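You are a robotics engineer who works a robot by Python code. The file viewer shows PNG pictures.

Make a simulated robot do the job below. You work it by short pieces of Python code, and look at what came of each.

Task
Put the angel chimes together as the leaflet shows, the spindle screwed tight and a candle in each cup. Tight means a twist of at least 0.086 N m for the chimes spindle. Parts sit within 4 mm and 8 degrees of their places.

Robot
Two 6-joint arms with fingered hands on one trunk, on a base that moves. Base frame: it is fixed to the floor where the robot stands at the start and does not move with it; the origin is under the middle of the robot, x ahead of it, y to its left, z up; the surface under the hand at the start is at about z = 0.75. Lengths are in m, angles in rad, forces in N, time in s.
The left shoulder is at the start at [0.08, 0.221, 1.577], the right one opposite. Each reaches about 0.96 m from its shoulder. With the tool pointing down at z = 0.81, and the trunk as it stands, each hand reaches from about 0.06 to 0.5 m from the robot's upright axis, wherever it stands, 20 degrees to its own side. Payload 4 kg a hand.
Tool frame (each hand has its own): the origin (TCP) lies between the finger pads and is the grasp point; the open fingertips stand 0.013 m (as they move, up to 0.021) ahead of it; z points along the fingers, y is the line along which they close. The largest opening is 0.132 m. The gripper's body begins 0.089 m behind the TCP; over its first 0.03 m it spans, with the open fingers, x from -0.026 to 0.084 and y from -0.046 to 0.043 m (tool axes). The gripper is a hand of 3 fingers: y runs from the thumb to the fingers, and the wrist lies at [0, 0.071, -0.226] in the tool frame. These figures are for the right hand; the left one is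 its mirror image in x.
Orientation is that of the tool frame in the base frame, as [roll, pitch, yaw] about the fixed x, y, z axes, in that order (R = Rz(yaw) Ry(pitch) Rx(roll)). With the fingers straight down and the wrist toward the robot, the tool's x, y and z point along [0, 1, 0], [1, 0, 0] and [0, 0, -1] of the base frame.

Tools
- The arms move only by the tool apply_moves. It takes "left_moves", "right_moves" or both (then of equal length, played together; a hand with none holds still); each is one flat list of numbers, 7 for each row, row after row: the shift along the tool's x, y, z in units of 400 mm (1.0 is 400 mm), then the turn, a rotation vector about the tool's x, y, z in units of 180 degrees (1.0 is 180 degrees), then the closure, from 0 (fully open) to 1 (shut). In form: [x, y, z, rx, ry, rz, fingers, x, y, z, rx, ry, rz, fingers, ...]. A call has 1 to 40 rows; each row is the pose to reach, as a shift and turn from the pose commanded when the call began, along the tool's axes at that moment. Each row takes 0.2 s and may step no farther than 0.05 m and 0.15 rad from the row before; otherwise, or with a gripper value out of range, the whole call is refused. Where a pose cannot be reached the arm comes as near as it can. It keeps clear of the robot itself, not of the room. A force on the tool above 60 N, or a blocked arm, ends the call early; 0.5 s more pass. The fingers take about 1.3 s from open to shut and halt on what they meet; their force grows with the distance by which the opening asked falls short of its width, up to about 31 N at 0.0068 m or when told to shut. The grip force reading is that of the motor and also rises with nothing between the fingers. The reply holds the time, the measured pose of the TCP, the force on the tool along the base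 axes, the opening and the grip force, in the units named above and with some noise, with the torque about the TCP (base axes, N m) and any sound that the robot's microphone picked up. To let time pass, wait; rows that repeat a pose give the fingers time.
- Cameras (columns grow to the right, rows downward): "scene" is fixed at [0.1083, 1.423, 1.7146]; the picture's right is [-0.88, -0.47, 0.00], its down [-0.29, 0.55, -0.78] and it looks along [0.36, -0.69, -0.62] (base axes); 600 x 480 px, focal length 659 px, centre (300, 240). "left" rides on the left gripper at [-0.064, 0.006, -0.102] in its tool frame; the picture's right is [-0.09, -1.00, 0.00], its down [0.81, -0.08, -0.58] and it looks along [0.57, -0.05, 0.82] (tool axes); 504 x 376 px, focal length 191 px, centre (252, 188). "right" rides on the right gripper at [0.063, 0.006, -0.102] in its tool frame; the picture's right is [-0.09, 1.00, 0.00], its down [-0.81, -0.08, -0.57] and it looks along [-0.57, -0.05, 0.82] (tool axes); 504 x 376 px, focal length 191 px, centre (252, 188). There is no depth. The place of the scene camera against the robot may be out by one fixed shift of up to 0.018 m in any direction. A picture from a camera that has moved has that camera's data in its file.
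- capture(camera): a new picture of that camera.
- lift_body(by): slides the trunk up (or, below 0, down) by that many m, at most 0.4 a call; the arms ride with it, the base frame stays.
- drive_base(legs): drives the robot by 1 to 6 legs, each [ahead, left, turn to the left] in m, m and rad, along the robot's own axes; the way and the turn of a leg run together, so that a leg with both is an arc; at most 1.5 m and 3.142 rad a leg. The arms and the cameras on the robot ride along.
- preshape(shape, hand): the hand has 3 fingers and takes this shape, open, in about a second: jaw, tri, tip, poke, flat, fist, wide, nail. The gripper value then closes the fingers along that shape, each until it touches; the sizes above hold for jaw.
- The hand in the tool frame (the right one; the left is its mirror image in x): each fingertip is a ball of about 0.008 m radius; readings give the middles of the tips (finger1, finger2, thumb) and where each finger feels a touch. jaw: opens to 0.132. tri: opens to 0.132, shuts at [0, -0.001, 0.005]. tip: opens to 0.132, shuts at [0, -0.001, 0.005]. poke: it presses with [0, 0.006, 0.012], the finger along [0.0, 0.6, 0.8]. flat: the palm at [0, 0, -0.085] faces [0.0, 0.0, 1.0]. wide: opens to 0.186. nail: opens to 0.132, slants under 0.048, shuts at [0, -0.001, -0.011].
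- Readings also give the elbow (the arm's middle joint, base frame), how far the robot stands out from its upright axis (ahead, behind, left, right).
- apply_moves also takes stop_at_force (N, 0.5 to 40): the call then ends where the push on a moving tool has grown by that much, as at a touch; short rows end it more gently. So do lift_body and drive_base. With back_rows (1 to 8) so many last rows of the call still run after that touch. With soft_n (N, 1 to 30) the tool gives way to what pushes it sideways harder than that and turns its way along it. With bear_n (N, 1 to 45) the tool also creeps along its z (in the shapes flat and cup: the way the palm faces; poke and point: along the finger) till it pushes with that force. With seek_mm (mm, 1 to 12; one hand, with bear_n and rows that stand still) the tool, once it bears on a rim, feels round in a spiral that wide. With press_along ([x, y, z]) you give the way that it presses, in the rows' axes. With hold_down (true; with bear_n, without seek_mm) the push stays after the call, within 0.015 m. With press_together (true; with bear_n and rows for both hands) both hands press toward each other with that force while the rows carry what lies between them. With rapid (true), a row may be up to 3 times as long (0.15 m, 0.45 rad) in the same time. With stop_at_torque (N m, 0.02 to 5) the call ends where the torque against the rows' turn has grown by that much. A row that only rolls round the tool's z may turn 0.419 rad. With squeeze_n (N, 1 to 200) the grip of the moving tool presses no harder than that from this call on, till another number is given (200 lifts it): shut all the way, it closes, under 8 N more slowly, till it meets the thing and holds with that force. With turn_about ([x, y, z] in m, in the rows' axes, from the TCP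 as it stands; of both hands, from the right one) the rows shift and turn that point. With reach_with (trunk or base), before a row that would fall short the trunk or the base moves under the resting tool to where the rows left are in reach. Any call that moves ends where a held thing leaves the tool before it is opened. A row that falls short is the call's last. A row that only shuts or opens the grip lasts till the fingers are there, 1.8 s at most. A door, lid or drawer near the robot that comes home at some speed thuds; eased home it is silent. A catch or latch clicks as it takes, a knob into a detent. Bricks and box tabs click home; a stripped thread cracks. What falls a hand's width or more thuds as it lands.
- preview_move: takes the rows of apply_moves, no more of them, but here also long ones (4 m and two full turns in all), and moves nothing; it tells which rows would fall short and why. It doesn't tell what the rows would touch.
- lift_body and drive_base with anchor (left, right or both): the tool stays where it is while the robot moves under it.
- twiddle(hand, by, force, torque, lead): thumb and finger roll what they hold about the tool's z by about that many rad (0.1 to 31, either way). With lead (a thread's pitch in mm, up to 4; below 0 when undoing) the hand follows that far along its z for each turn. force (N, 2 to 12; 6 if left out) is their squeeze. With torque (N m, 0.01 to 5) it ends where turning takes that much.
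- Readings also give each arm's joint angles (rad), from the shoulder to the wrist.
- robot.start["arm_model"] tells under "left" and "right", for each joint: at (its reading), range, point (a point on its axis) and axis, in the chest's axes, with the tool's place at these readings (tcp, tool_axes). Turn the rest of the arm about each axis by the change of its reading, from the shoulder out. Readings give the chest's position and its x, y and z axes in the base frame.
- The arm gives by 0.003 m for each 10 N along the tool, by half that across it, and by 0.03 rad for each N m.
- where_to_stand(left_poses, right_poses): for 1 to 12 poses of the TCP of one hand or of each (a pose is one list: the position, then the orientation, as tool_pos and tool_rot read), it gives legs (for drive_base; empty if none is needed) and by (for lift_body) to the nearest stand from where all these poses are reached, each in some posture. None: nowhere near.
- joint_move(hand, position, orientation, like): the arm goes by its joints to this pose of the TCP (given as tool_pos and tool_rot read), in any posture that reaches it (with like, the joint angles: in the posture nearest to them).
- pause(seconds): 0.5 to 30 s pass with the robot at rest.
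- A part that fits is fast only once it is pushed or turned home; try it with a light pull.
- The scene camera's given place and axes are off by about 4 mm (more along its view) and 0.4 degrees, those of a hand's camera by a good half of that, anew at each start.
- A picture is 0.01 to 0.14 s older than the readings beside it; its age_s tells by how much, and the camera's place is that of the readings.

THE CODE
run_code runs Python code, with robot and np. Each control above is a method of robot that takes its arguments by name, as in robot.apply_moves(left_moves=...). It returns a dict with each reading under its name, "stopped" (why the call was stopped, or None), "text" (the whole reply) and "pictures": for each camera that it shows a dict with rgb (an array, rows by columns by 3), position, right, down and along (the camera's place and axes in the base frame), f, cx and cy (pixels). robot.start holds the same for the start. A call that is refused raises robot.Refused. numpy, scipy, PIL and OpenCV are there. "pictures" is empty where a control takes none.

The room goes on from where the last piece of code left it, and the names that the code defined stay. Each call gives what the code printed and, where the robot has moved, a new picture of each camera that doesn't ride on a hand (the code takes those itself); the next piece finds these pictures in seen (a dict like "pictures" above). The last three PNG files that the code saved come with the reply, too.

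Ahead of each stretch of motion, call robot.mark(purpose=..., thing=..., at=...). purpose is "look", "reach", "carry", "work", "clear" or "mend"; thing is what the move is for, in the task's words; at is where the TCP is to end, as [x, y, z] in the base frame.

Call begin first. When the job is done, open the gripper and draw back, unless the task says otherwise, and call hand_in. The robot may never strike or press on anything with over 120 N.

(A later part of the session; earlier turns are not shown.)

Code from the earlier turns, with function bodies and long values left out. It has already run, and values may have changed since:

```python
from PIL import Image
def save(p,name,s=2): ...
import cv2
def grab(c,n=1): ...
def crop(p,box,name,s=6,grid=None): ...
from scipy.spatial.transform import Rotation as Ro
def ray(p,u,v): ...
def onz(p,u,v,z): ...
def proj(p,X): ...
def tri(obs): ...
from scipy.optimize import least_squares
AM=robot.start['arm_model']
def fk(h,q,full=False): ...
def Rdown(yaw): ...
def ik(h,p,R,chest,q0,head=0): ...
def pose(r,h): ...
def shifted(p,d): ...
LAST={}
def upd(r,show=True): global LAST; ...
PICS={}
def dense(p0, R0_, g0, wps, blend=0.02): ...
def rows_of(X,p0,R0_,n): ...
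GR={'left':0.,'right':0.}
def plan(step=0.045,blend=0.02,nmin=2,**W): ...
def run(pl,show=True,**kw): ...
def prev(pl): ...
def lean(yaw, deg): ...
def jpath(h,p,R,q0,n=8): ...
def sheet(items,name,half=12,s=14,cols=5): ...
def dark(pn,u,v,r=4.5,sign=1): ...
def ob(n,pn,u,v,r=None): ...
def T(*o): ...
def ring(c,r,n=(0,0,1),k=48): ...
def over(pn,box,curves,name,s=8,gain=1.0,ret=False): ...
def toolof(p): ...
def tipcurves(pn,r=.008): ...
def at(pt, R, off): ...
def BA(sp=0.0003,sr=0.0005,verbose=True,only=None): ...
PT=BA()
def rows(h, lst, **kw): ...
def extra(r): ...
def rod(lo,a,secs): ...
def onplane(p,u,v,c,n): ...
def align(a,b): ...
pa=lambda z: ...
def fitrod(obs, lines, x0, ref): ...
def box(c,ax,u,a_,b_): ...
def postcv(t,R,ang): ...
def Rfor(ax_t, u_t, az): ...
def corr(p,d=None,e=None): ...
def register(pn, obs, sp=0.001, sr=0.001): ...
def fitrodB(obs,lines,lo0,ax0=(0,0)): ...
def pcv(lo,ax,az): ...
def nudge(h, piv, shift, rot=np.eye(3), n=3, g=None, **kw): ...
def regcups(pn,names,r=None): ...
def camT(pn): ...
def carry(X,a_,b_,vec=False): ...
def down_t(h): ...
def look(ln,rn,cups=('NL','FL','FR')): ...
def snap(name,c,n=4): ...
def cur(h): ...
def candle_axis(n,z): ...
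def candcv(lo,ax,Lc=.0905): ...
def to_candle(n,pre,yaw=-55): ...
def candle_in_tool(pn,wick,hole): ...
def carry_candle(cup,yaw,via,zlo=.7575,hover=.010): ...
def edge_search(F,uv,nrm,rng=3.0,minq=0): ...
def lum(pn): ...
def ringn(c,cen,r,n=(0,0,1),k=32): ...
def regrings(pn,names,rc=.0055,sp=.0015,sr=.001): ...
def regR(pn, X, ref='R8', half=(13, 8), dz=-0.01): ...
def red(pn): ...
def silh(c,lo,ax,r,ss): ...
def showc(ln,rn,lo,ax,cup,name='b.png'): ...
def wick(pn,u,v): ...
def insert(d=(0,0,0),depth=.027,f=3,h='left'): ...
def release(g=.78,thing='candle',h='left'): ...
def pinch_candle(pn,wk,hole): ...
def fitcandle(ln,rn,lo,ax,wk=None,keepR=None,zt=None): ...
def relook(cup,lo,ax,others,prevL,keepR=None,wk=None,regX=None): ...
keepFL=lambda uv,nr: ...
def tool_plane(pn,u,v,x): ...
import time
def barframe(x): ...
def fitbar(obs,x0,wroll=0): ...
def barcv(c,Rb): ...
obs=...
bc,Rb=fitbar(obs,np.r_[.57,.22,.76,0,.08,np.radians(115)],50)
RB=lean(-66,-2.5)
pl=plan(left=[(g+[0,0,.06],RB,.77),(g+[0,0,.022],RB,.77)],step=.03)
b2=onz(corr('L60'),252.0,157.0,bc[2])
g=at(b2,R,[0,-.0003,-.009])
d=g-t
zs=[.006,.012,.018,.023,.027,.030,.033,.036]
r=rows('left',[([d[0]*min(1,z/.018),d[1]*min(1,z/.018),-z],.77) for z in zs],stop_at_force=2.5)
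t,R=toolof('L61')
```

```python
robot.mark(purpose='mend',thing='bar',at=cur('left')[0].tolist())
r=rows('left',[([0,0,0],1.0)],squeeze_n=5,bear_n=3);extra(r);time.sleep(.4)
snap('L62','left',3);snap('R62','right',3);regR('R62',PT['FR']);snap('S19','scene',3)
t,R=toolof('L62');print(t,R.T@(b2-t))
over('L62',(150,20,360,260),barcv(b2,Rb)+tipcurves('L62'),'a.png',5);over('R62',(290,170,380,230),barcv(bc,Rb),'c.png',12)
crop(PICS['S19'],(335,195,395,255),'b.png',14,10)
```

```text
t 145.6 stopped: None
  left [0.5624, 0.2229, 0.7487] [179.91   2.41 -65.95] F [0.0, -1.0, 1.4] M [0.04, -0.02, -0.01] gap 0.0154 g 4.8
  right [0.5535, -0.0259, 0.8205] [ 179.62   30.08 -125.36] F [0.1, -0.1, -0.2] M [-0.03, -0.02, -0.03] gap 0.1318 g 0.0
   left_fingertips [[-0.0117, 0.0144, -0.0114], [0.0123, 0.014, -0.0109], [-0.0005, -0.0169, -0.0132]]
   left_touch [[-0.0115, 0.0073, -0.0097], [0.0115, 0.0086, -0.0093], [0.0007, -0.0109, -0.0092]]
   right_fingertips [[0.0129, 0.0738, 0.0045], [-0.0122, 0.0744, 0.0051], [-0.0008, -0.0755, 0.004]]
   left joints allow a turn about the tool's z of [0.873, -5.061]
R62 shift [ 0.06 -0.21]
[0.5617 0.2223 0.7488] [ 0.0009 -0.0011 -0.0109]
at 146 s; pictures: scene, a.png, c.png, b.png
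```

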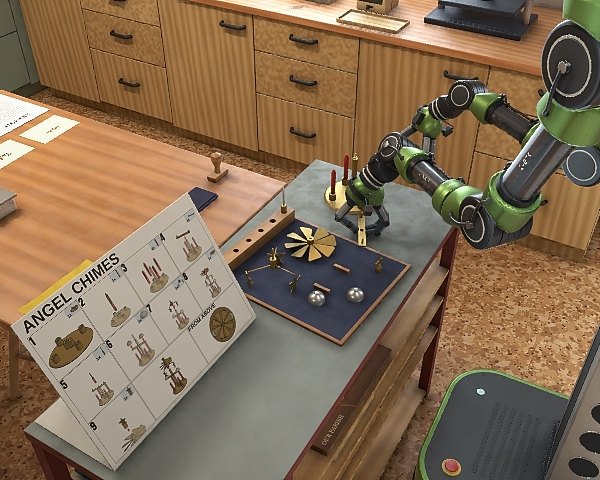

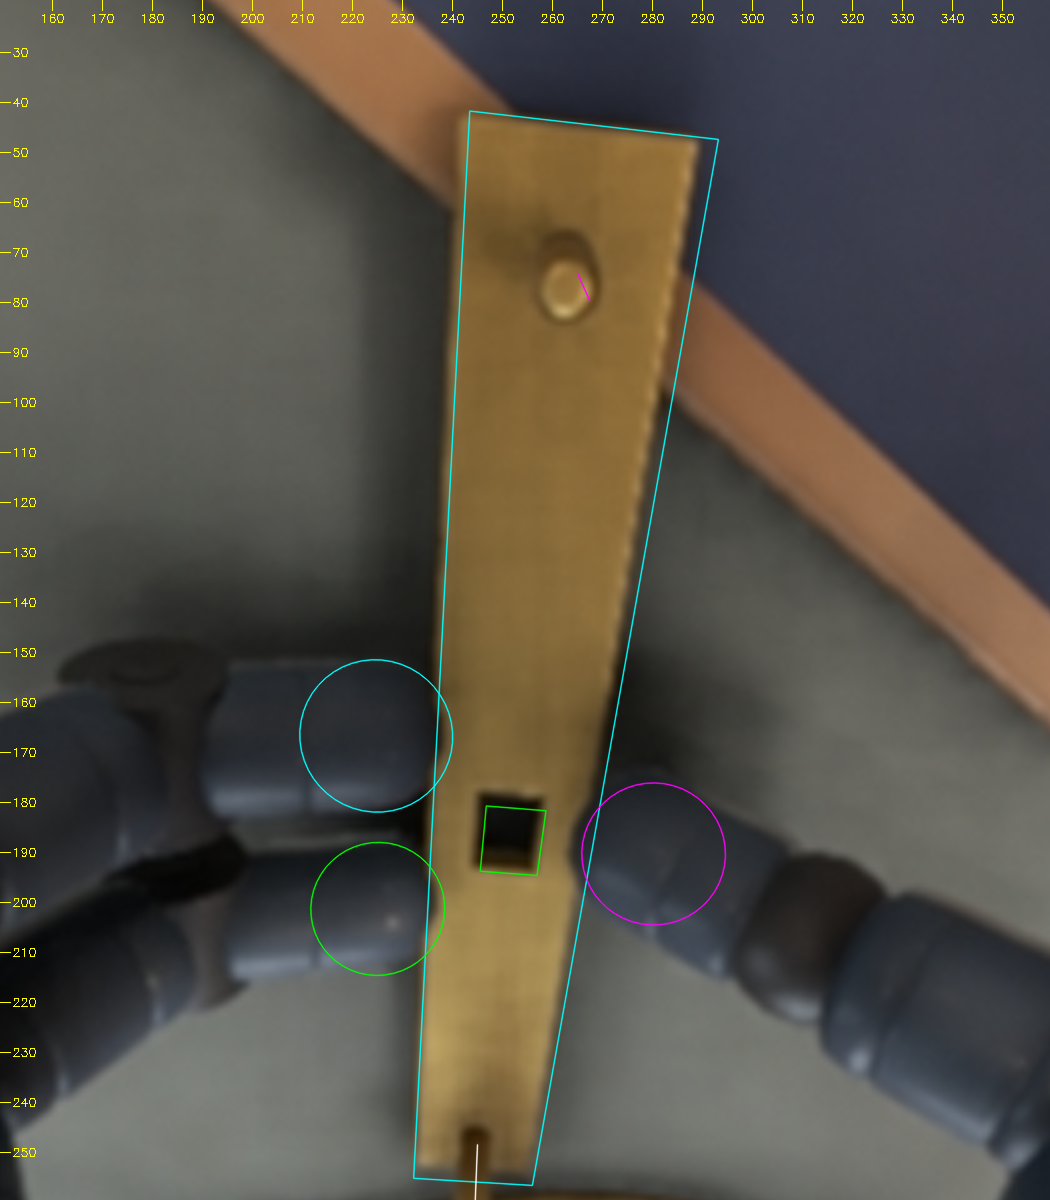

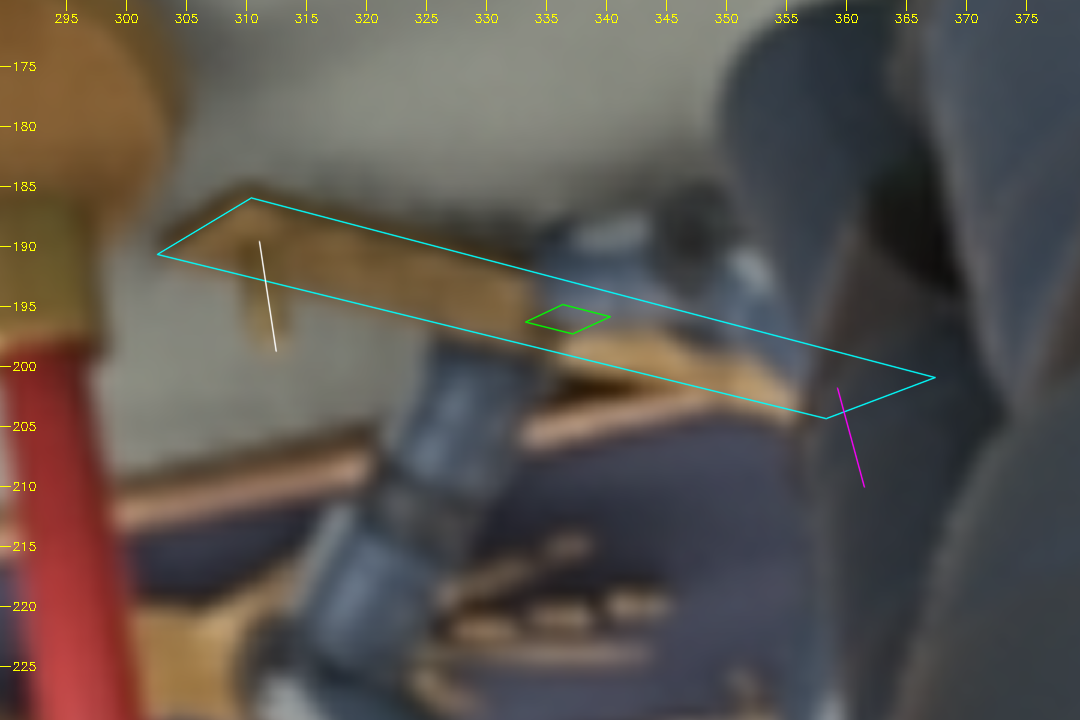

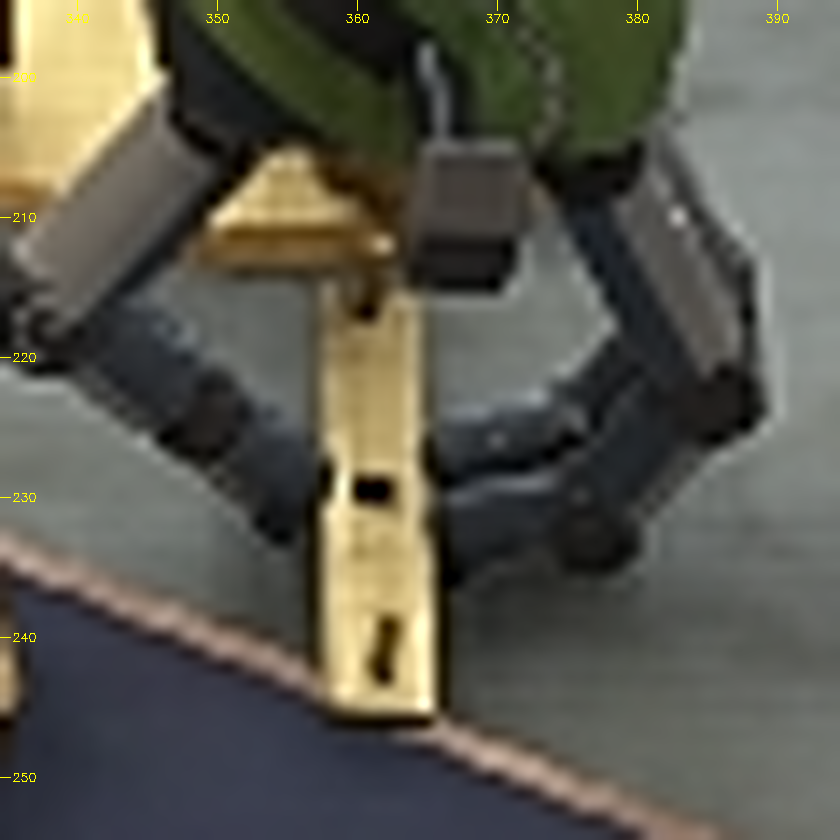

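```python
robot.mark(purpose='mend',thing='bar',at=(cur('left')[0]+[0,0,.012]).tolist())
r=rows('left',[([0,0,.006],1.0),([0,0,.014],1.0)]);extra(r)
snap('L63','left',2)
c_=robot.capture(camera='left');print(c_.keys())
time.sleep(2.0)
snap('L64','left',2);snap('R64','right',3);regR('R64',PT['FR']);snap('S20','scene',3)
a=over('L63',(180,20,330,270),[],'',4,1.2,True);b=over('L64',(180,20,330,270),[],'',4,1.2,True);Image.fromarray(np.hstack([a,b])).save('a.png')
over('R64',(290,170,380,230),barcv(bc,Rb),'c.png',12)
crop(PICS['S20'],(335,195,395,255),'b.png',14,10)
```

```text
t 146.8 stopped: stopped in row 2 (left hand): the held thing left the tool; the commanded pose is now the measured one
  left [0.562, 0.2236, 0.7619] [179.91   2.41 -65.95] F [0.3, 0.5, 0.1] M [0.01, 0.0, -0.01] gap 0.0109 g 5.4
  right [0.5534, -0.0259, 0.8206] [ 179.62   30.08 -125.36] F [-0.3, 0.0, 0.4] M [-0.03, 0.01, -0.04] gap 0.1318 g 0.1
   left_fingertips [[-0.0123, 0.0119, -0.0122], [0.0125, 0.0111, -0.0114], [-0.0003, -0.0125, -0.0139]]
   right_fingertips [[0.0129, 0.0738, 0.0045], [-0.0122, 0.0744, 0.0051], [-0.0008, -0.0755, 0.004]]
   left joints allow a turn about the tool's z of [0.873, -1.571]
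   stopped in row 2 (left hand) the held thing left the tool; the commanded pose is now the measured one
dict_keys(['stopped', 'text', 'taken', 'pictures'])
R64 shift [ 0.04 -0.33]
at 147 s; pictures: scene, a.png, c.png, b.png
```

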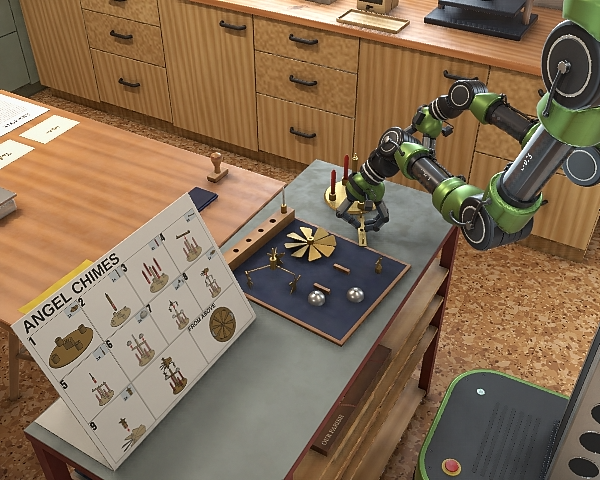

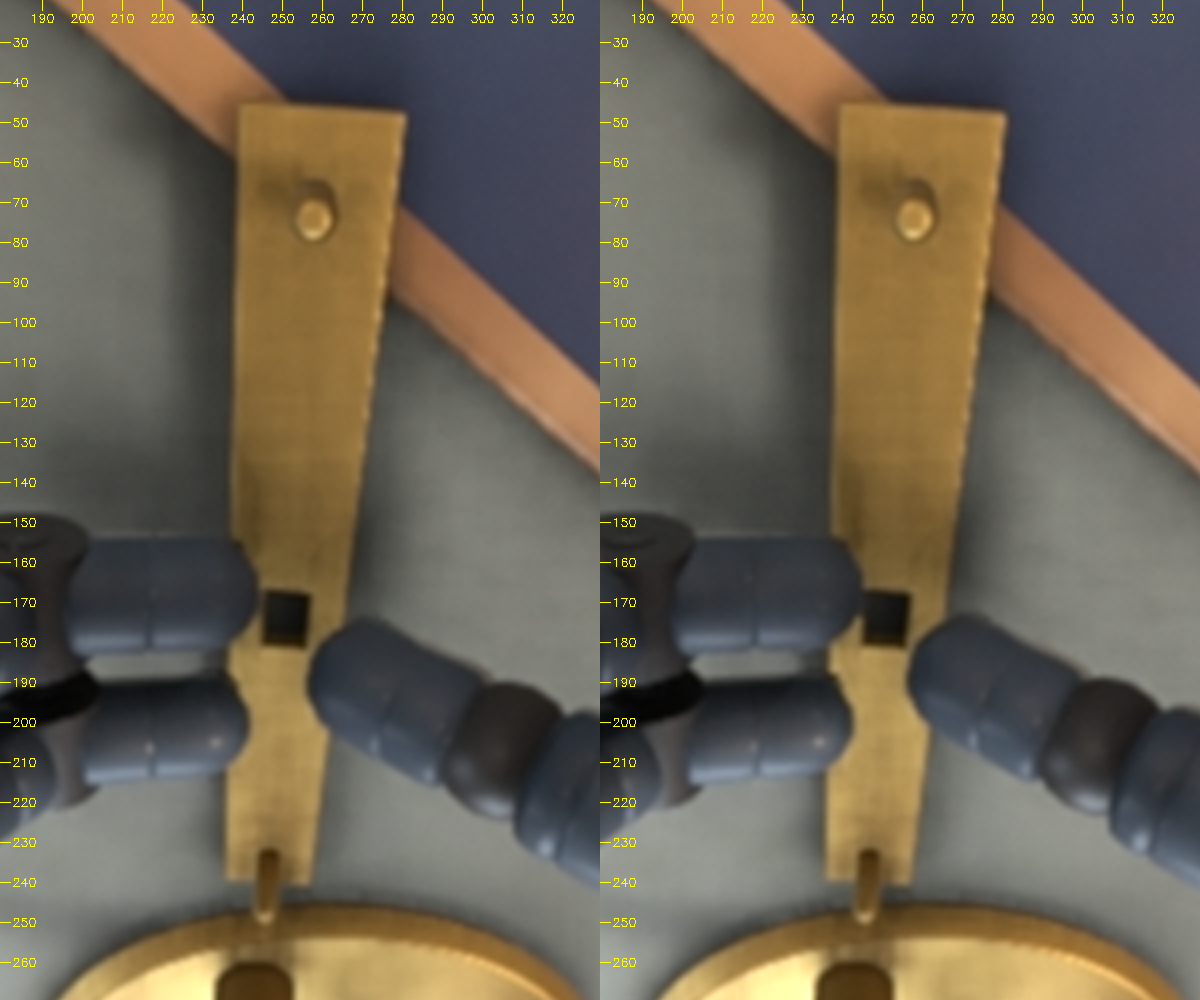

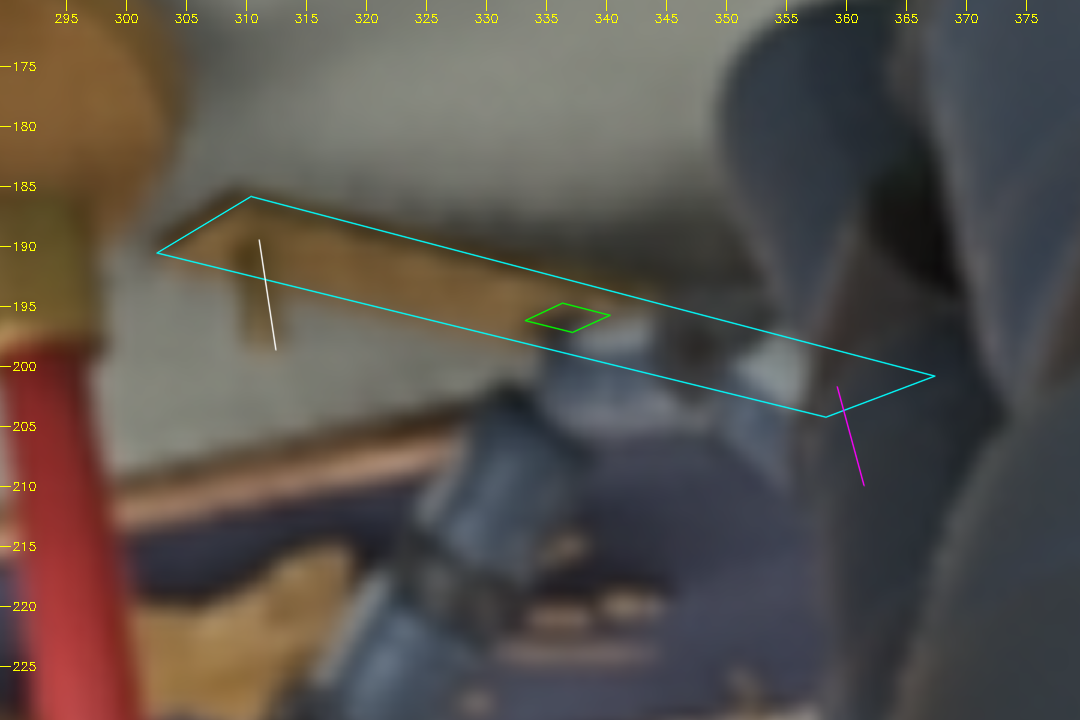

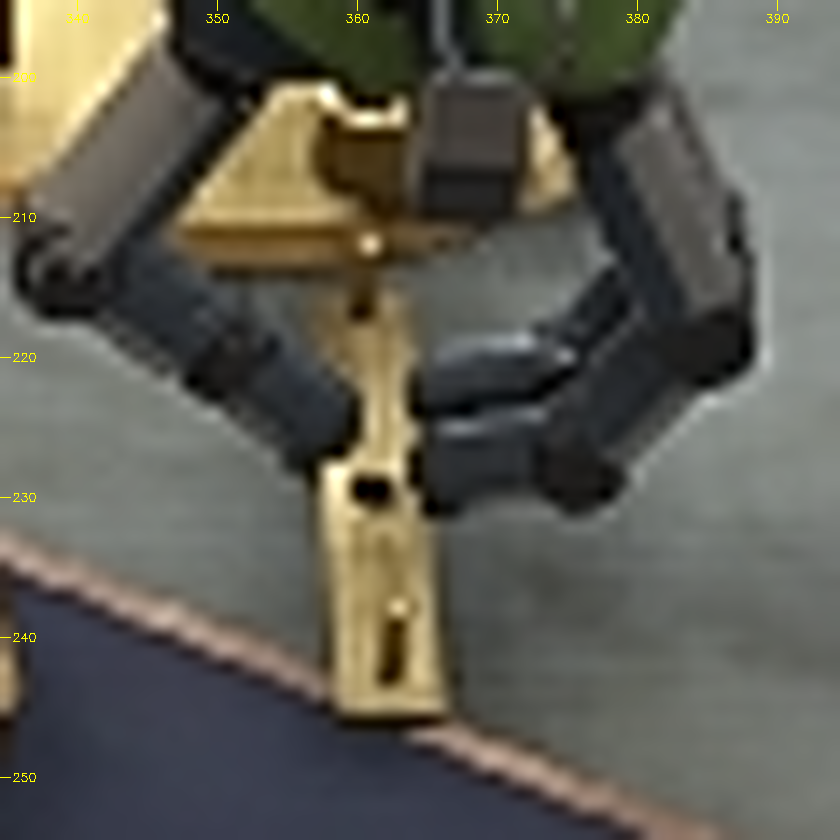

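```python
GR['left']=1.0
print(PICS['L20'].keys())
for k,p in PICS.items():
    if p['cam']=='left' and 'tips' in p:
        t,R=toolof(k);print(k,t.round(3),'tips y',p['tips'][:,1].round(4),'z',p['tips'][:,2].round(4))
```

```text
dict_keys(['position', 'right', 'down', 'along', 'f', 'cx', 'cy', 'age_s', 'rgb', 'tool', 'tips', 'cam'])
L0 [0.441 0.594 0.988] tips y [ 0.0743  0.0736 -0.0751] z [0.0053 0.0046 0.0041]
L1 [0.496 0.719 0.988] tips y [ 0.0743  0.0736 -0.0751] z [0.0053 0.0046 0.0041]
L2 [0.609 0.428 1.13 ] tips y [ 0.0743  0.0736 -0.0751] z [0.0053 0.0046 0.0041]
L3 [0.609 0.428 0.932] tips y [ 0.0743  0.0736 -0.0751] z [0.0053 0.0046 0.0041]
L3b [0.609 0.428 0.931] tips y [ 0.0743  0.0736 -0.0751] z [0.0053 0.0046 0.0041]
L4 [0.733 0.36  0.885] tips y [ 0.0331  0.0328 -0.0348] z [0.0051 0.0049 0.0037]
L5 [0.769 0.335 0.835] tips y [ 0.0238  0.0239 -0.0246] z [0.0052 0.0055 0.0034]
L6 [0.77  0.335 0.835] tips y [ 0.0108  0.003  -0.0074] z [0.0047 0.0032 0.0016]
L7 [0.766 0.331 0.884] tips y [ 0.0103 -0.0008 -0.0036] z [0.0061 0.0008 0.001 ]
L8 [0.776 0.338 0.872] tips y [ 0.0103 -0.0008 -0.0036] z [0.0061 0.0008 0.001 ]
L9 [0.777 0.339 0.832] tips y [ 0.0103 -0.0008 -0.0036] z [0.0061 0.0008 0.001 ]
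L10 [0.768 0.33  0.838] tips y [ 0.0219  0.0239 -0.0241] z [0.0048 0.0057 0.0037]
L11 [0.754 0.317 0.863] tips y [ 0.0219  0.0225 -0.0219] z [0.0048 0.0055 0.0038]
L12 [0.753 0.318 0.864] tips y [ 0.006   0.0131 -0.0112] z [0.0051 0.0062 0.0036]
L13 [0.732 0.308 0.929] tips y [ 0.0011  0.0131 -0.0102] z [0.0025 0.0062 0.0027]
L14 [0.647 0.099 0.893] tips y [-0.0001  0.0122 -0.0107] z [0.0015 0.0066 0.0039]
L15 [0.645 0.101 0.886] tips y [-0.0001  0.0122 -0.0107] z [0.0015 0.0066 0.0039]
L16 [0.649 0.101 0.883] tips y [-0.0001  0.0124 -0.0107] z [0.0015 0.0056 0.0039]
L17 [0.649 0.101 0.883] tips y [-0.0001  0.0124 -0.0107] z [0.0015 0.0056 0.0039]
L18 [0.645 0.101 0.883] tips y [-0.0001  0.0124 -0.0107] z [0.0015 0.0056 0.0039]
L19 [0.646 0.099 0.885] tips y [-0.0001  0.0124 -0.0107] z [0.0015 0.0056 0.0039]
L20 [0.646 0.102 0.883] tips y [-0.0001  0.0124 -0.0107] z [0.0015 0.0056 0.0039]
L21 [0.649 0.101 0.865] tips y [-0.0001  0.0124 -0.0107] z [0.0015 0.0056 0.0039]
L22 [0.648 0.102 0.863] tips y [-0.0001  0.0124 -0.0107] z [0.0015 0.0056 0.0039]
L23 [0.648 0.103 0.865] tips y [-0.0001  0.0124 -0.0107] z [0.0015 0.0056 0.0039]
L24 [0.647 0.102 0.869] tips y [-0.0001  0.0124 -0.0107] z [0.0015 0.0056 0.0039]
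L25 [0.65  0.099 0.85 ] tips y [-0.0027  0.0089 -0.0086] z [-0.0004  0.0026  0.0035]
L26 [0.648 0.103 0.842] tips y [ 0.0011  0.0145 -0.0142] z [-0.0002  0.0043  0.0032]
L27 [0.763 0.367 0.837] tips y [ 0.021   0.0206 -0.0218] z [0.0044 0.0049 0.0034]
L28 [0.762 0.366 0.834] tips y [ 0.0137  0.0069 -0.0119] z [0.0046 0.0051 0.0044]
L29 [0.688 0.051 0.863] tips y [ 0.0124  0.002  -0.0091] z [0.0053 0.0021 0.0043]
L31 [0.691 0.052 0.855] tips y [ 0.0124  0.002  -0.0091] z [0.0053 0.0021 0.0043]
L32 [0.692 0.051 0.833] tips y [ 0.0124  0.002  -0.0091] z [0.0053 0.0021 0.0043]
L33 [0.692 0.052 0.834] tips y [ 0.0124  0.002  -0.0091] z [0.0053 0.0021 0.0043]
L34 [0.768 0.414 0.834] tips y [ 0.0218  0.0211 -0.0219] z [0.0046 0.0046 0.005 ]
L35 [0.685 0.127 0.862] tips y [ 0.0111  0.0027 -0.0101] z [0.006  0.0031 0.0032]
L41 [0.684 0.128 0.855] tips y [ 0.0111  0.0027 -0.0101] z [0.006  0.0031 0.0032]
L42 [0.685 0.127 0.834] tips y [ 0.0108  0.0027 -0.0097] z [0.0055 0.0031 0.0041]
L43 [0.776 0.458 0.833] tips y [ 0.021   0.0217 -0.0221] z [0.0055 0.0047 0.0038]
L44 [0.608 0.049 0.86 ] tips y [ 0.0114  0.0017 -0.0095] z [0.0057 0.0026 0.0036]
L45 [0.606 0.048 0.855] tips y [ 0.0114  0.0017 -0.0095] z [0.0057 0.0026 0.0036]
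L46 [0.608 0.049 0.833] tips y [ 0.0108  0.0017 -0.0094] z [0.0044 0.0026 0.0027]
L47 [0.781 0.507 0.832] tips y [ 0.0215  0.0209 -0.0219] z [0.0057 0.005  0.0041]
L48 [0.609 0.131 0.86 ] tips y [ 0.0122  0.0015 -0.0095] z [0.0064 0.0027 0.0023]
L49 [0.609 0.129 0.852] tips y [ 0.0122  0.0015 -0.0095] z [0.0064 0.0027 0.0023]
L50 [0.611 0.128 0.851] tips y [ 0.0116  0.0015 -0.0095] z [0.0048 0.0027 0.0023]
L51 [0.609 0.129 0.832] tips y [ 0.0116  0.0015 -0.0095] z [0.0048 0.0027 0.0023]
L52 [0.576 0.16  0.892] tips y [ 0.0257  0.0257 -0.0272] z [0.0049 0.0057 0.0044]
L53 [0.576 0.299 0.893] tips y [ 0.0257  0.0257 -0.0272] z [0.0049 0.0057 0.0044]
L54 [0.527 0.338 0.801] tips y [ 0.0229  0.0235 -0.0238] z [0.0046 0.005  0.0039]
L55 [0.527 0.338 0.801] tips y [ 0.0229  0.0235 -0.0238] z [0.0046 0.005  0.0039]
L56 [0.528 0.339 0.774] tips y [ 0.0229  0.0235 -0.0256] z [0.0046 0.005  0.0039]
L57 [0.53  0.349 0.775] tips y [ 0.0152  0.0147 -0.0163] z [0.0053 0.0057 0.004 ]
L58 [0.594 0.208 0.914] tips y [ 0.0078  0.0071 -0.0095] z [0.0051 0.005  0.0041]
L59 [0.594 0.208 0.914] tips y [ 0.0078  0.0071 -0.0095] z [0.0051 0.005  0.0041]
L60 [0.563 0.219 0.784] tips y [ 0.0247  0.0244 -0.0249] z [-0.0113 -0.0106 -0.0122]
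L61 [0.561 0.222 0.749] tips y [ 0.0233  0.0242 -0.0248] z [-0.011  -0.0112 -0.0124]
L62 [0.562 0.222 0.749] tips y [ 0.0144  0.014  -0.0169] z [-0.0114 -0.0109 -0.0132]
L63 [0.562 0.222 0.763] tips y [ 0.0119  0.0111 -0.0125] z [-0.0122 -0.0114 -0.0139]
L64 [0.562 0.222 0.763] tips y [ 0.0119  0.0111 -0.0125] z [-0.0122 -0.0114 -0.0139]
at 147 s; pictures: none, as the robot has not moved
```

```python
ims=[]
for k in ['L12','L13','L14','L15','L16','L18','L20','L22']:
    im=over(k,(215,130,295,270),[],'',5,1.3,True);cv2.putText(im,k,(300,60),0,.8,(0,255,0),2);ims.append(im)
Image.fromarray(np.vstack([np.hstack(ims[:4]),np.hstack(ims[4:])])).save('a.png')
ims=[]
for k in ['L28','L29','L31','L35','L41','L44','L45','L48']:
    im=over(k,(215,110,295,250),[],'',5,1.3,True);cv2.putText(im,k,(300,60),0,.8,(0,255,0),2);ims.append(im)
Image.fromarray(np.vstack([np.hstack(ims[:4]),np.hstack(ims[4:])])).save('b.png')
```

```text
at 147 s; pictures: a.png, b.png
```

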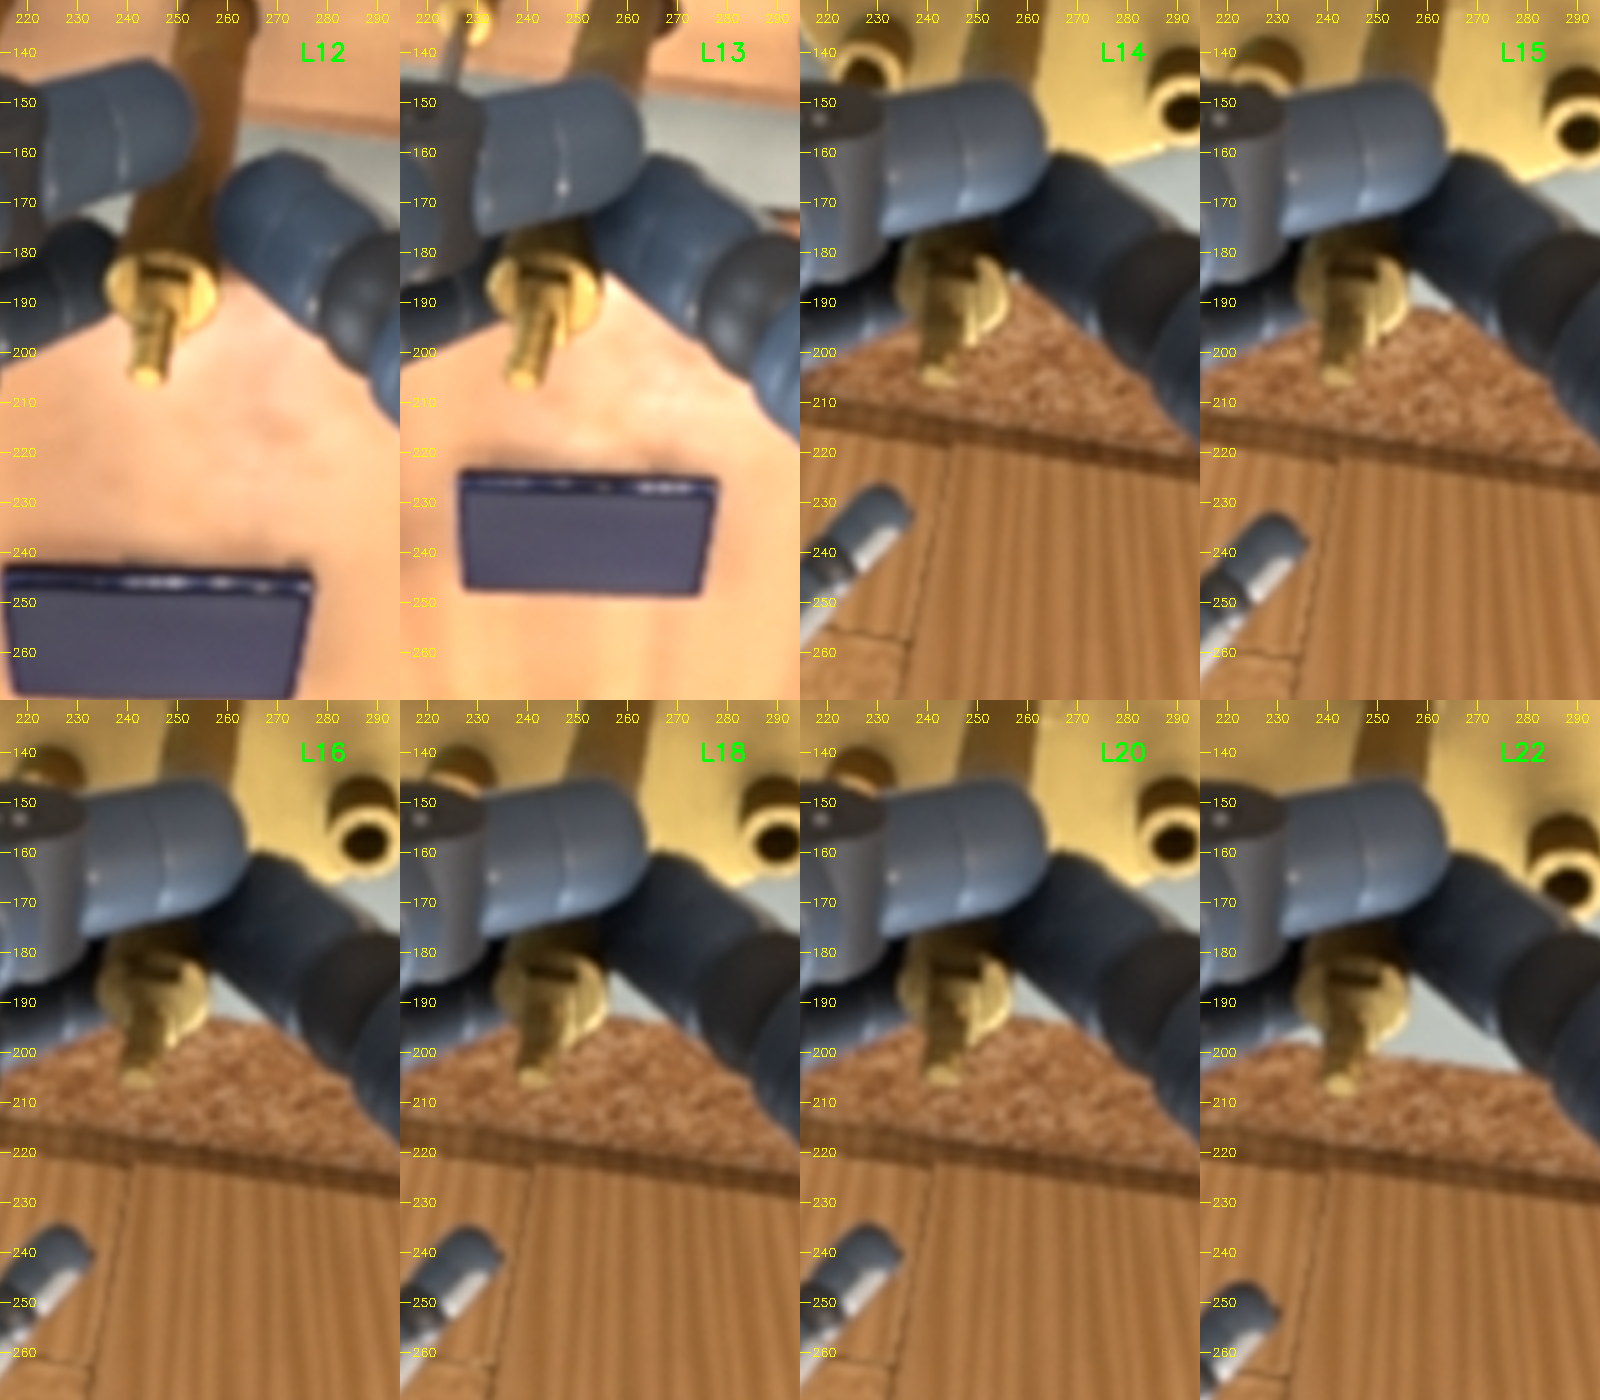

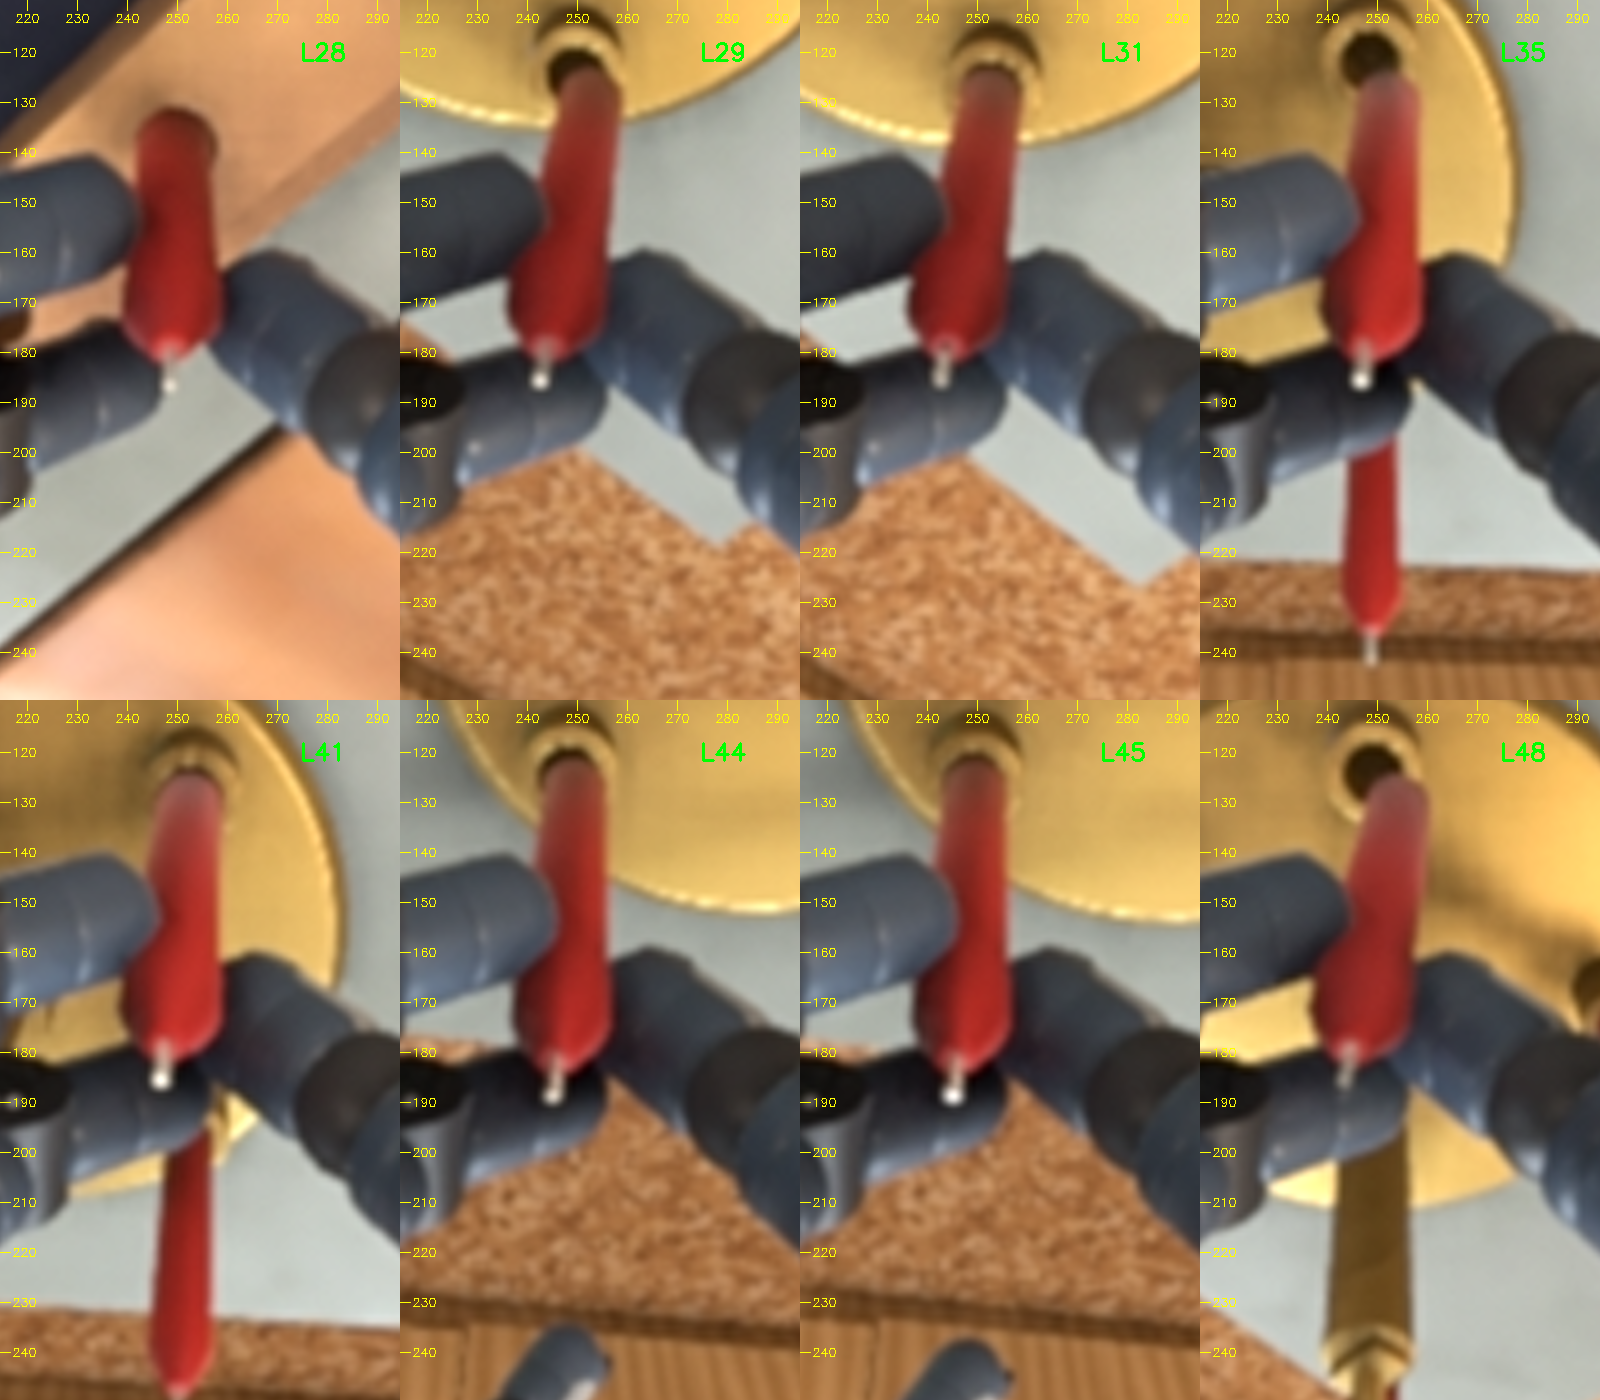

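```python
print(AM['left']['range'],LAST['left_joint angles'],LAST['chest position'])
chest=np.array(LAST['chest position']);q0=LAST['left_joint angles']
for yaw,pt in [(24,[.5635,.221,.773]),(0,[.6444,.0955,.91]),(0,[.6444,.0955,.885]),(204,[.5635,.221,.773]),(180,[.6444,.0955,.91])]:
    for ln in (0,10,20,30):
        R=lean(yaw,ln);q1=np.array(q0,float);q1[6]+=np.radians(yaw+66)
        q,e,m=ik('left',pt,R,chest,q1);print(yaw,ln,pt,'wrist',(np.array(pt)+R@[0,.071,-.226]).round(3),q.round(2),round(e,4),round(m,2))
```

```text
[[-1.8675, 1.8675], [-1.15192, 2.16421], [0.0, 0.0], [0.03491, 2.56563], [-2.86234, 2.86234], [-2.00713, 2.00713], [-3.00197, 3.00197]] [-0.691, 0.257, 0.0, 1.318, -0.654, -1.311, -1.958] [0.0569, 0.2662, 1.3783]
24 0 [0.5635, 0.221, 0.773] wrist [0.592 0.156 0.999] [-0.62  0.58  0.    0.84 -0.37 -2.01 -0.59] 0.0061 0.0
24 10 [0.5635, 0.221, 0.773] wrist [0.557 0.14  0.996] [-0.68  0.49  0.    0.98 -0.47 -2.01 -0.49] 0.0041 0.0
24 20 [0.5635, 0.221, 0.773] wrist [0.522 0.125 0.985] [-0.75  0.44  0.    1.04 -0.57 -2.   -0.38] 0.0 0.01
24 30 [0.5635, 0.221, 0.773] wrist [0.489 0.11  0.969] [-0.81  0.4   0.    1.04 -0.67 -1.97 -0.25] 0.0 0.04
0 0 [0.6444, 0.0955, 0.91] wrist [0.644 0.025 1.136] [-0.73  1.13  0.    0.21 -0.51 -1.79 -0.84] 0.0059 0.18
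0 10 [0.6444, 0.0955, 0.91] wrist [0.605 0.025 1.133] [-0.77  0.91  0.    0.64 -0.62 -1.91 -0.84] 0.0 0.09
0 20 [0.6444, 0.0955, 0.91] wrist [0.567 0.025 1.122] [-0.81  0.77  0.    0.86 -0.73 -1.91 -0.78] 0.0 0.1
0 30 [0.6444, 0.0955, 0.91] wrist [0.531 0.025 1.106] [-0.86  0.68  0.    0.99 -0.84 -1.87 -0.69] 0.0 0.14
0 0 [0.6444, 0.0955, 0.885] wrist [0.644 0.025 1.111] [-0.73  1.09  0.    0.21 -0.51 -1.74 -0.81] 0.0116 0.18
0 10 [0.6444, 0.0955, 0.885] wrist [0.605 0.025 1.108] [-0.77  0.94  0.    0.5  -0.61 -1.83 -0.78] 0.0 0.18
0 20 [0.6444, 0.0955, 0.885] wrist [0.567 0.025 1.097] [-0.81  0.78  0.    0.77 -0.71 -1.85 -0.73] 0.0 0.16
0 30 [0.6444, 0.0955, 0.885] wrist [0.531 0.025 1.081] [-0.86  0.68  0.    0.9  -0.82 -1.82 -0.64] 0.0 0.19
204 0 [0.5635, 0.221, 0.773] wrist [0.535 0.286 0.999] [-0.46  0.18  0.    1.44  0.48 -1.1   2.35] 0.0 0.65
204 10 [0.5635, 0.221, 0.773] wrist [0.57  0.302 0.996] [-0.4   0.26  0.    1.33  0.62 -1.2   2.34] 0.0 0.66
204 20 [0.5635, 0.221, 0.773] wrist [0.605 0.317 0.985] [-0.34  0.34  0.    1.18  0.74 -1.28  2.33] 0.0 0.67
204 30 [0.5635, 0.221, 0.773] wrist [0.638 0.332 0.969] [-0.3   0.44  0.    0.97  0.86 -1.34  2.31] 0.0 0.67
180 0 [0.6444, 0.0955, 0.91] wrist [0.644 0.166 1.136] [-0.56  0.66  0.    1.1   0.59 -1.38  2.13] 0.0 0.62
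180 10 [0.6444, 0.0955, 0.91] wrist [0.684 0.166 1.133] [-0.52  0.79  0.    0.86  0.68 -1.43  2.14] 0.0 0.58
180 20 [0.6444, 0.0955, 0.91] wrist [0.722 0.166 1.122] [-0.5   1.01  0.    0.41  0.78 -1.38  2.06] 0.0 0.37
180 30 [0.6444, 0.0955, 0.91] wrist [0.757 0.166 1.106] [-0.47  1.09  0.    0.21  0.86 -1.37  2.03] 0.0207 0.18
at 147 s; pictures: none, as the robot has not moved
```

```python
crop(PICS['L64'],(225,35,295,105),'a.png',12,5);crop(PICS['L64'],(225,215,275,265),'b.png',14,5)
snap('S21','scene',5);crop(PICS['S21'],(345,205,380,255),'c.png',18,5)
```

```text
at 147 s; pictures: a.png, b.png, c.png
```

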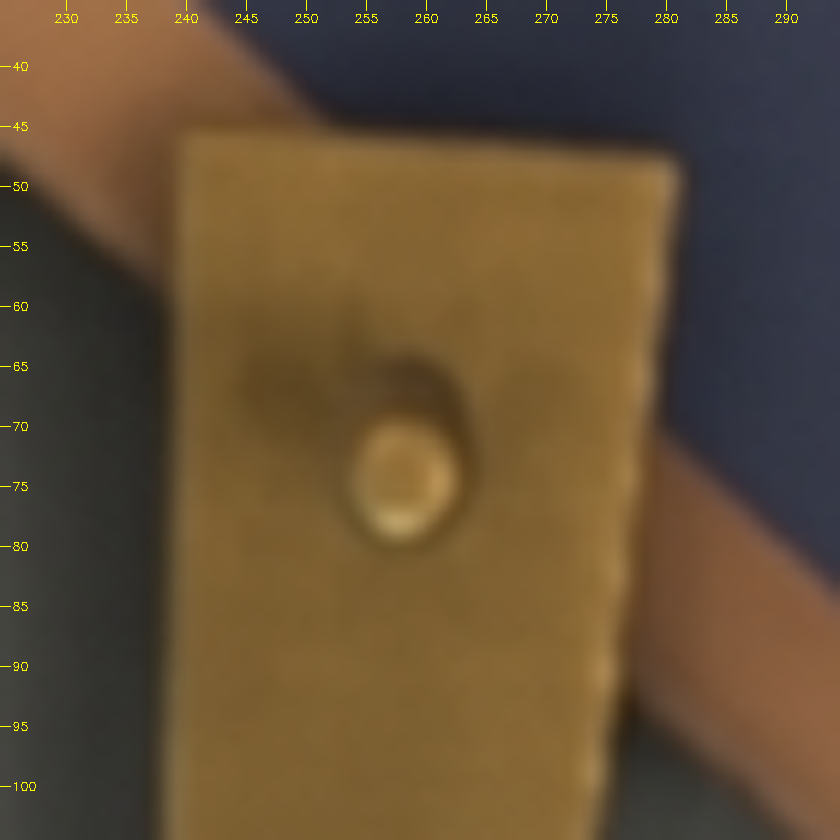

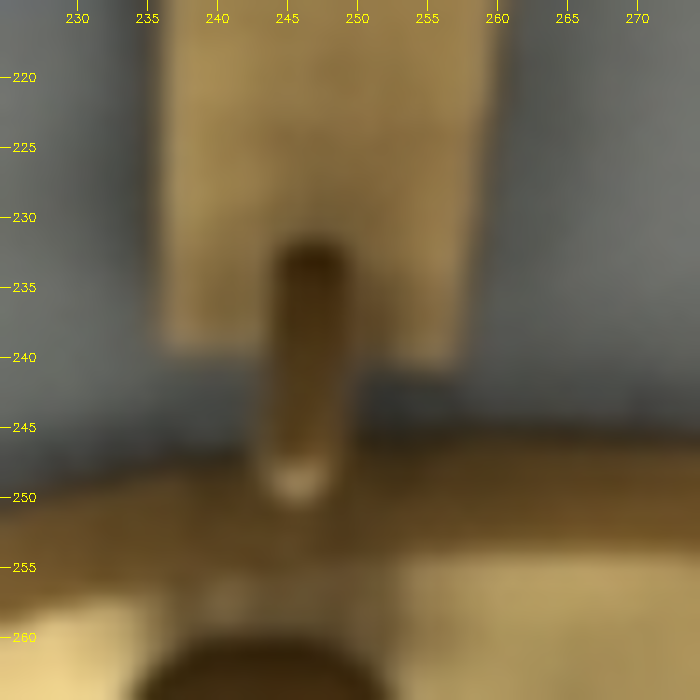

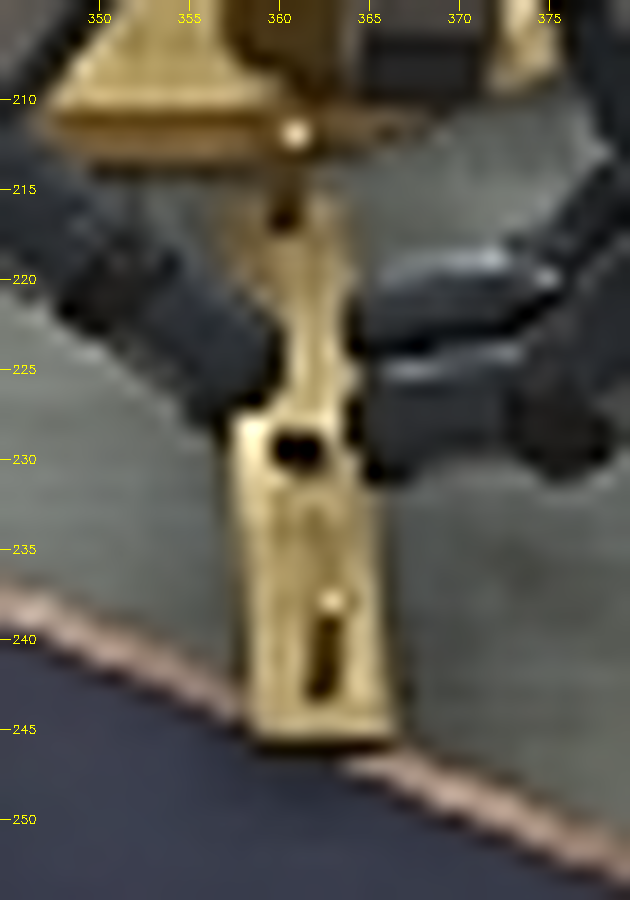

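```python
def f(x,show=False):
    c,Rb=barframe(x);L,W,S,H=x[6:10];e=[]
    ob=[('L64',(L,W,0),239.7,45.5),('L64',(L,-W,0),281.2,47.3),('L64',(-L,W,0),235.8,239.5),('L64',(-L,-W,0),257.5,241),('L64',(S,0,H),258.2,74.3),('L64',(-S,0,H),245.5,248.8),('L64',(-S,0,0),246.7,233.3),('L64',(S,0,0),258.8,69.5),('L64',(0,0,0),251.3,174.3),
    ('S21',(S,0,H),362.9,237.8),('S21',(-S,0,H),360.9,211.9),('S21',(0,0,0),361.1,229.4),('R64',(-S,0,H),311.5,198.3)]
    for pn,P_,u,v in ob: e+=list((proj(corr(pn),c+Rb@np.array(P_))-[u,v])*(.5 if pn!='L64' else 1))
    return np.r_[e,x[3]*100,(x[2]-.7585)/.001,(x[4]-np.radians(3.4))/.01]
s=least_squares(f,np.r_[bc,0,.058,np.radians(116),.066,.009,.0565,.016],x_scale=1e-3);print(s.x[:3],np.degrees(s.x[3:6]),s.x[6:],s.fun.round(1))
bc,Rb=barframe(s.x);BL,BW,BS,BH=s.x[6:]
print(toolof('L64')[0],cur('left')[0])
def pinpose(c,Rb,h=.0102,D=.131):
    # tool pose whose line thumb -> finger1 runs along the pins' line
    d=np.array([-.012,np.sqrt(D*D-.012**2),.001]);d/=np.linalg.norm(d)
    zt=np.array([0,0,1.]);zt=zt-d*(zt@d);zt/=np.linalg.norm(zt)
    A=np.c_[d,np.cross(zt,d),zt];a,n=Rb[:,0],Rb[:,2]
    R=np.c_[a,np.cross(-n,a),-n]@A.T
    return at(c+n*h,R,[-.006,-.0004,.0045]),R
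g,RG=pinpose(bc,Rb);print(g,np.degrees(Ro.from_matrix(RG).as_euler('xyz')))
q1=np.array([-0.46,0.18,0,1.44,0.48,-1.1,2.35]);qg,e,m=ik('left',g+[0,0,.085],RG,chest,q1);print(qg.round(2),e,m)
qa=ik('left',[.553,.235,.87],lean(-60,0),chest,LAST['left_joint angles'])[0];print(qa.round(2))
for t_ in np.linspace(0,1,11):
    p,R=fk('left',qa+(qg-qa)*t_);p=p+chest;print(p.round(3),'tilt',np.degrees(np.arccos(-R[2,2])).round(0),[(p+R@a).round(3) for a in ([0,.075,.013],[0,-.075,.013])])
```

```text
[0.5626 0.2211 0.7585] [ -0.3357   3.4635 115.8214] [0.0657 0.009  0.057  0.015 ] [-0.4 -0.7 -0.4  0.7 -0.1  0.2 -0.5 -0.4  1.1 -0.4  0.8  0.2  0.1 -0.  -0.4  0.5 -0.3  0.1  0.1  0.2  0.1  0.1  0.3  0.2  0.2 -0.3 -0.6  0.   0.1]
[0.5617 0.2218 0.7626] [0.5618 0.2227 0.7623]
[0.5576 0.2175 0.7732] [ 176.146     0.6908 -148.9549]
[-0.51  0.21  0.    1.67  0.3  -1.32  2.63] 1.9152682308485077e-09 0.37102339525066963
[-0.67  0.23  0.    1.66 -0.64 -1.59 -2.06]
code92:21: RuntimeWarning: invalid value encountered in arccos
  p,R=fk('left',qa+(qg-qa)*t_);p=p+chest;print(p.round(3),'tilt',np.degrees(np.arccos(-R[2,2])).round(0),[(p+R@a).round(3) for a in ([0,.075,.013],[0,-.075,.013])])
[0.553 0.235 0.87 ] tilt nan [array([0.488, 0.197, 0.857]), array([0.618, 0.273, 0.857])]
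[0.576 0.19  0.873] tilt 20.0 [array([0.529, 0.13 , 0.871]), array([0.627, 0.241, 0.851])]
[0.606 0.159 0.89 ] tilt 38.0 [array([0.583, 0.089, 0.907]), array([0.639, 0.217, 0.852])]
[0.639 0.15  0.912] tilt 53.0 [array([0.64 , 0.085, 0.951]), array([0.652, 0.201, 0.857])]
[0.667 0.161 0.93 ] tilt 63.0 [array([0.691, 0.116, 0.986]), array([0.662, 0.195, 0.862])]
[0.684 0.187 0.937] tilt 67.0 [array([0.723, 0.173, 1.001]), array([0.667, 0.195, 0.863])]
[0.686 0.219 0.93 ] tilt 64.0 [array([0.729, 0.24 , 0.988]), array([0.665, 0.198, 0.859])]
[0.67  0.245 0.91 ] tilt 54.0 [array([0.706, 0.297, 0.953]), array([0.656, 0.199, 0.851])]
[0.64  0.256 0.885] tilt 40.0 [array([0.655, 0.327, 0.908]), array([0.639, 0.193, 0.843])]
[0.599 0.246 0.865] tilt 22.0 [array([0.588, 0.321, 0.868]), array([0.617, 0.178, 0.838])]
[0.558 0.217 0.858] tilt 4.0 [array([0.519, 0.282, 0.85 ]), array([0.596, 0.154, 0.84 ])]
at 147 s; pictures: none, as the robot has not moved
```

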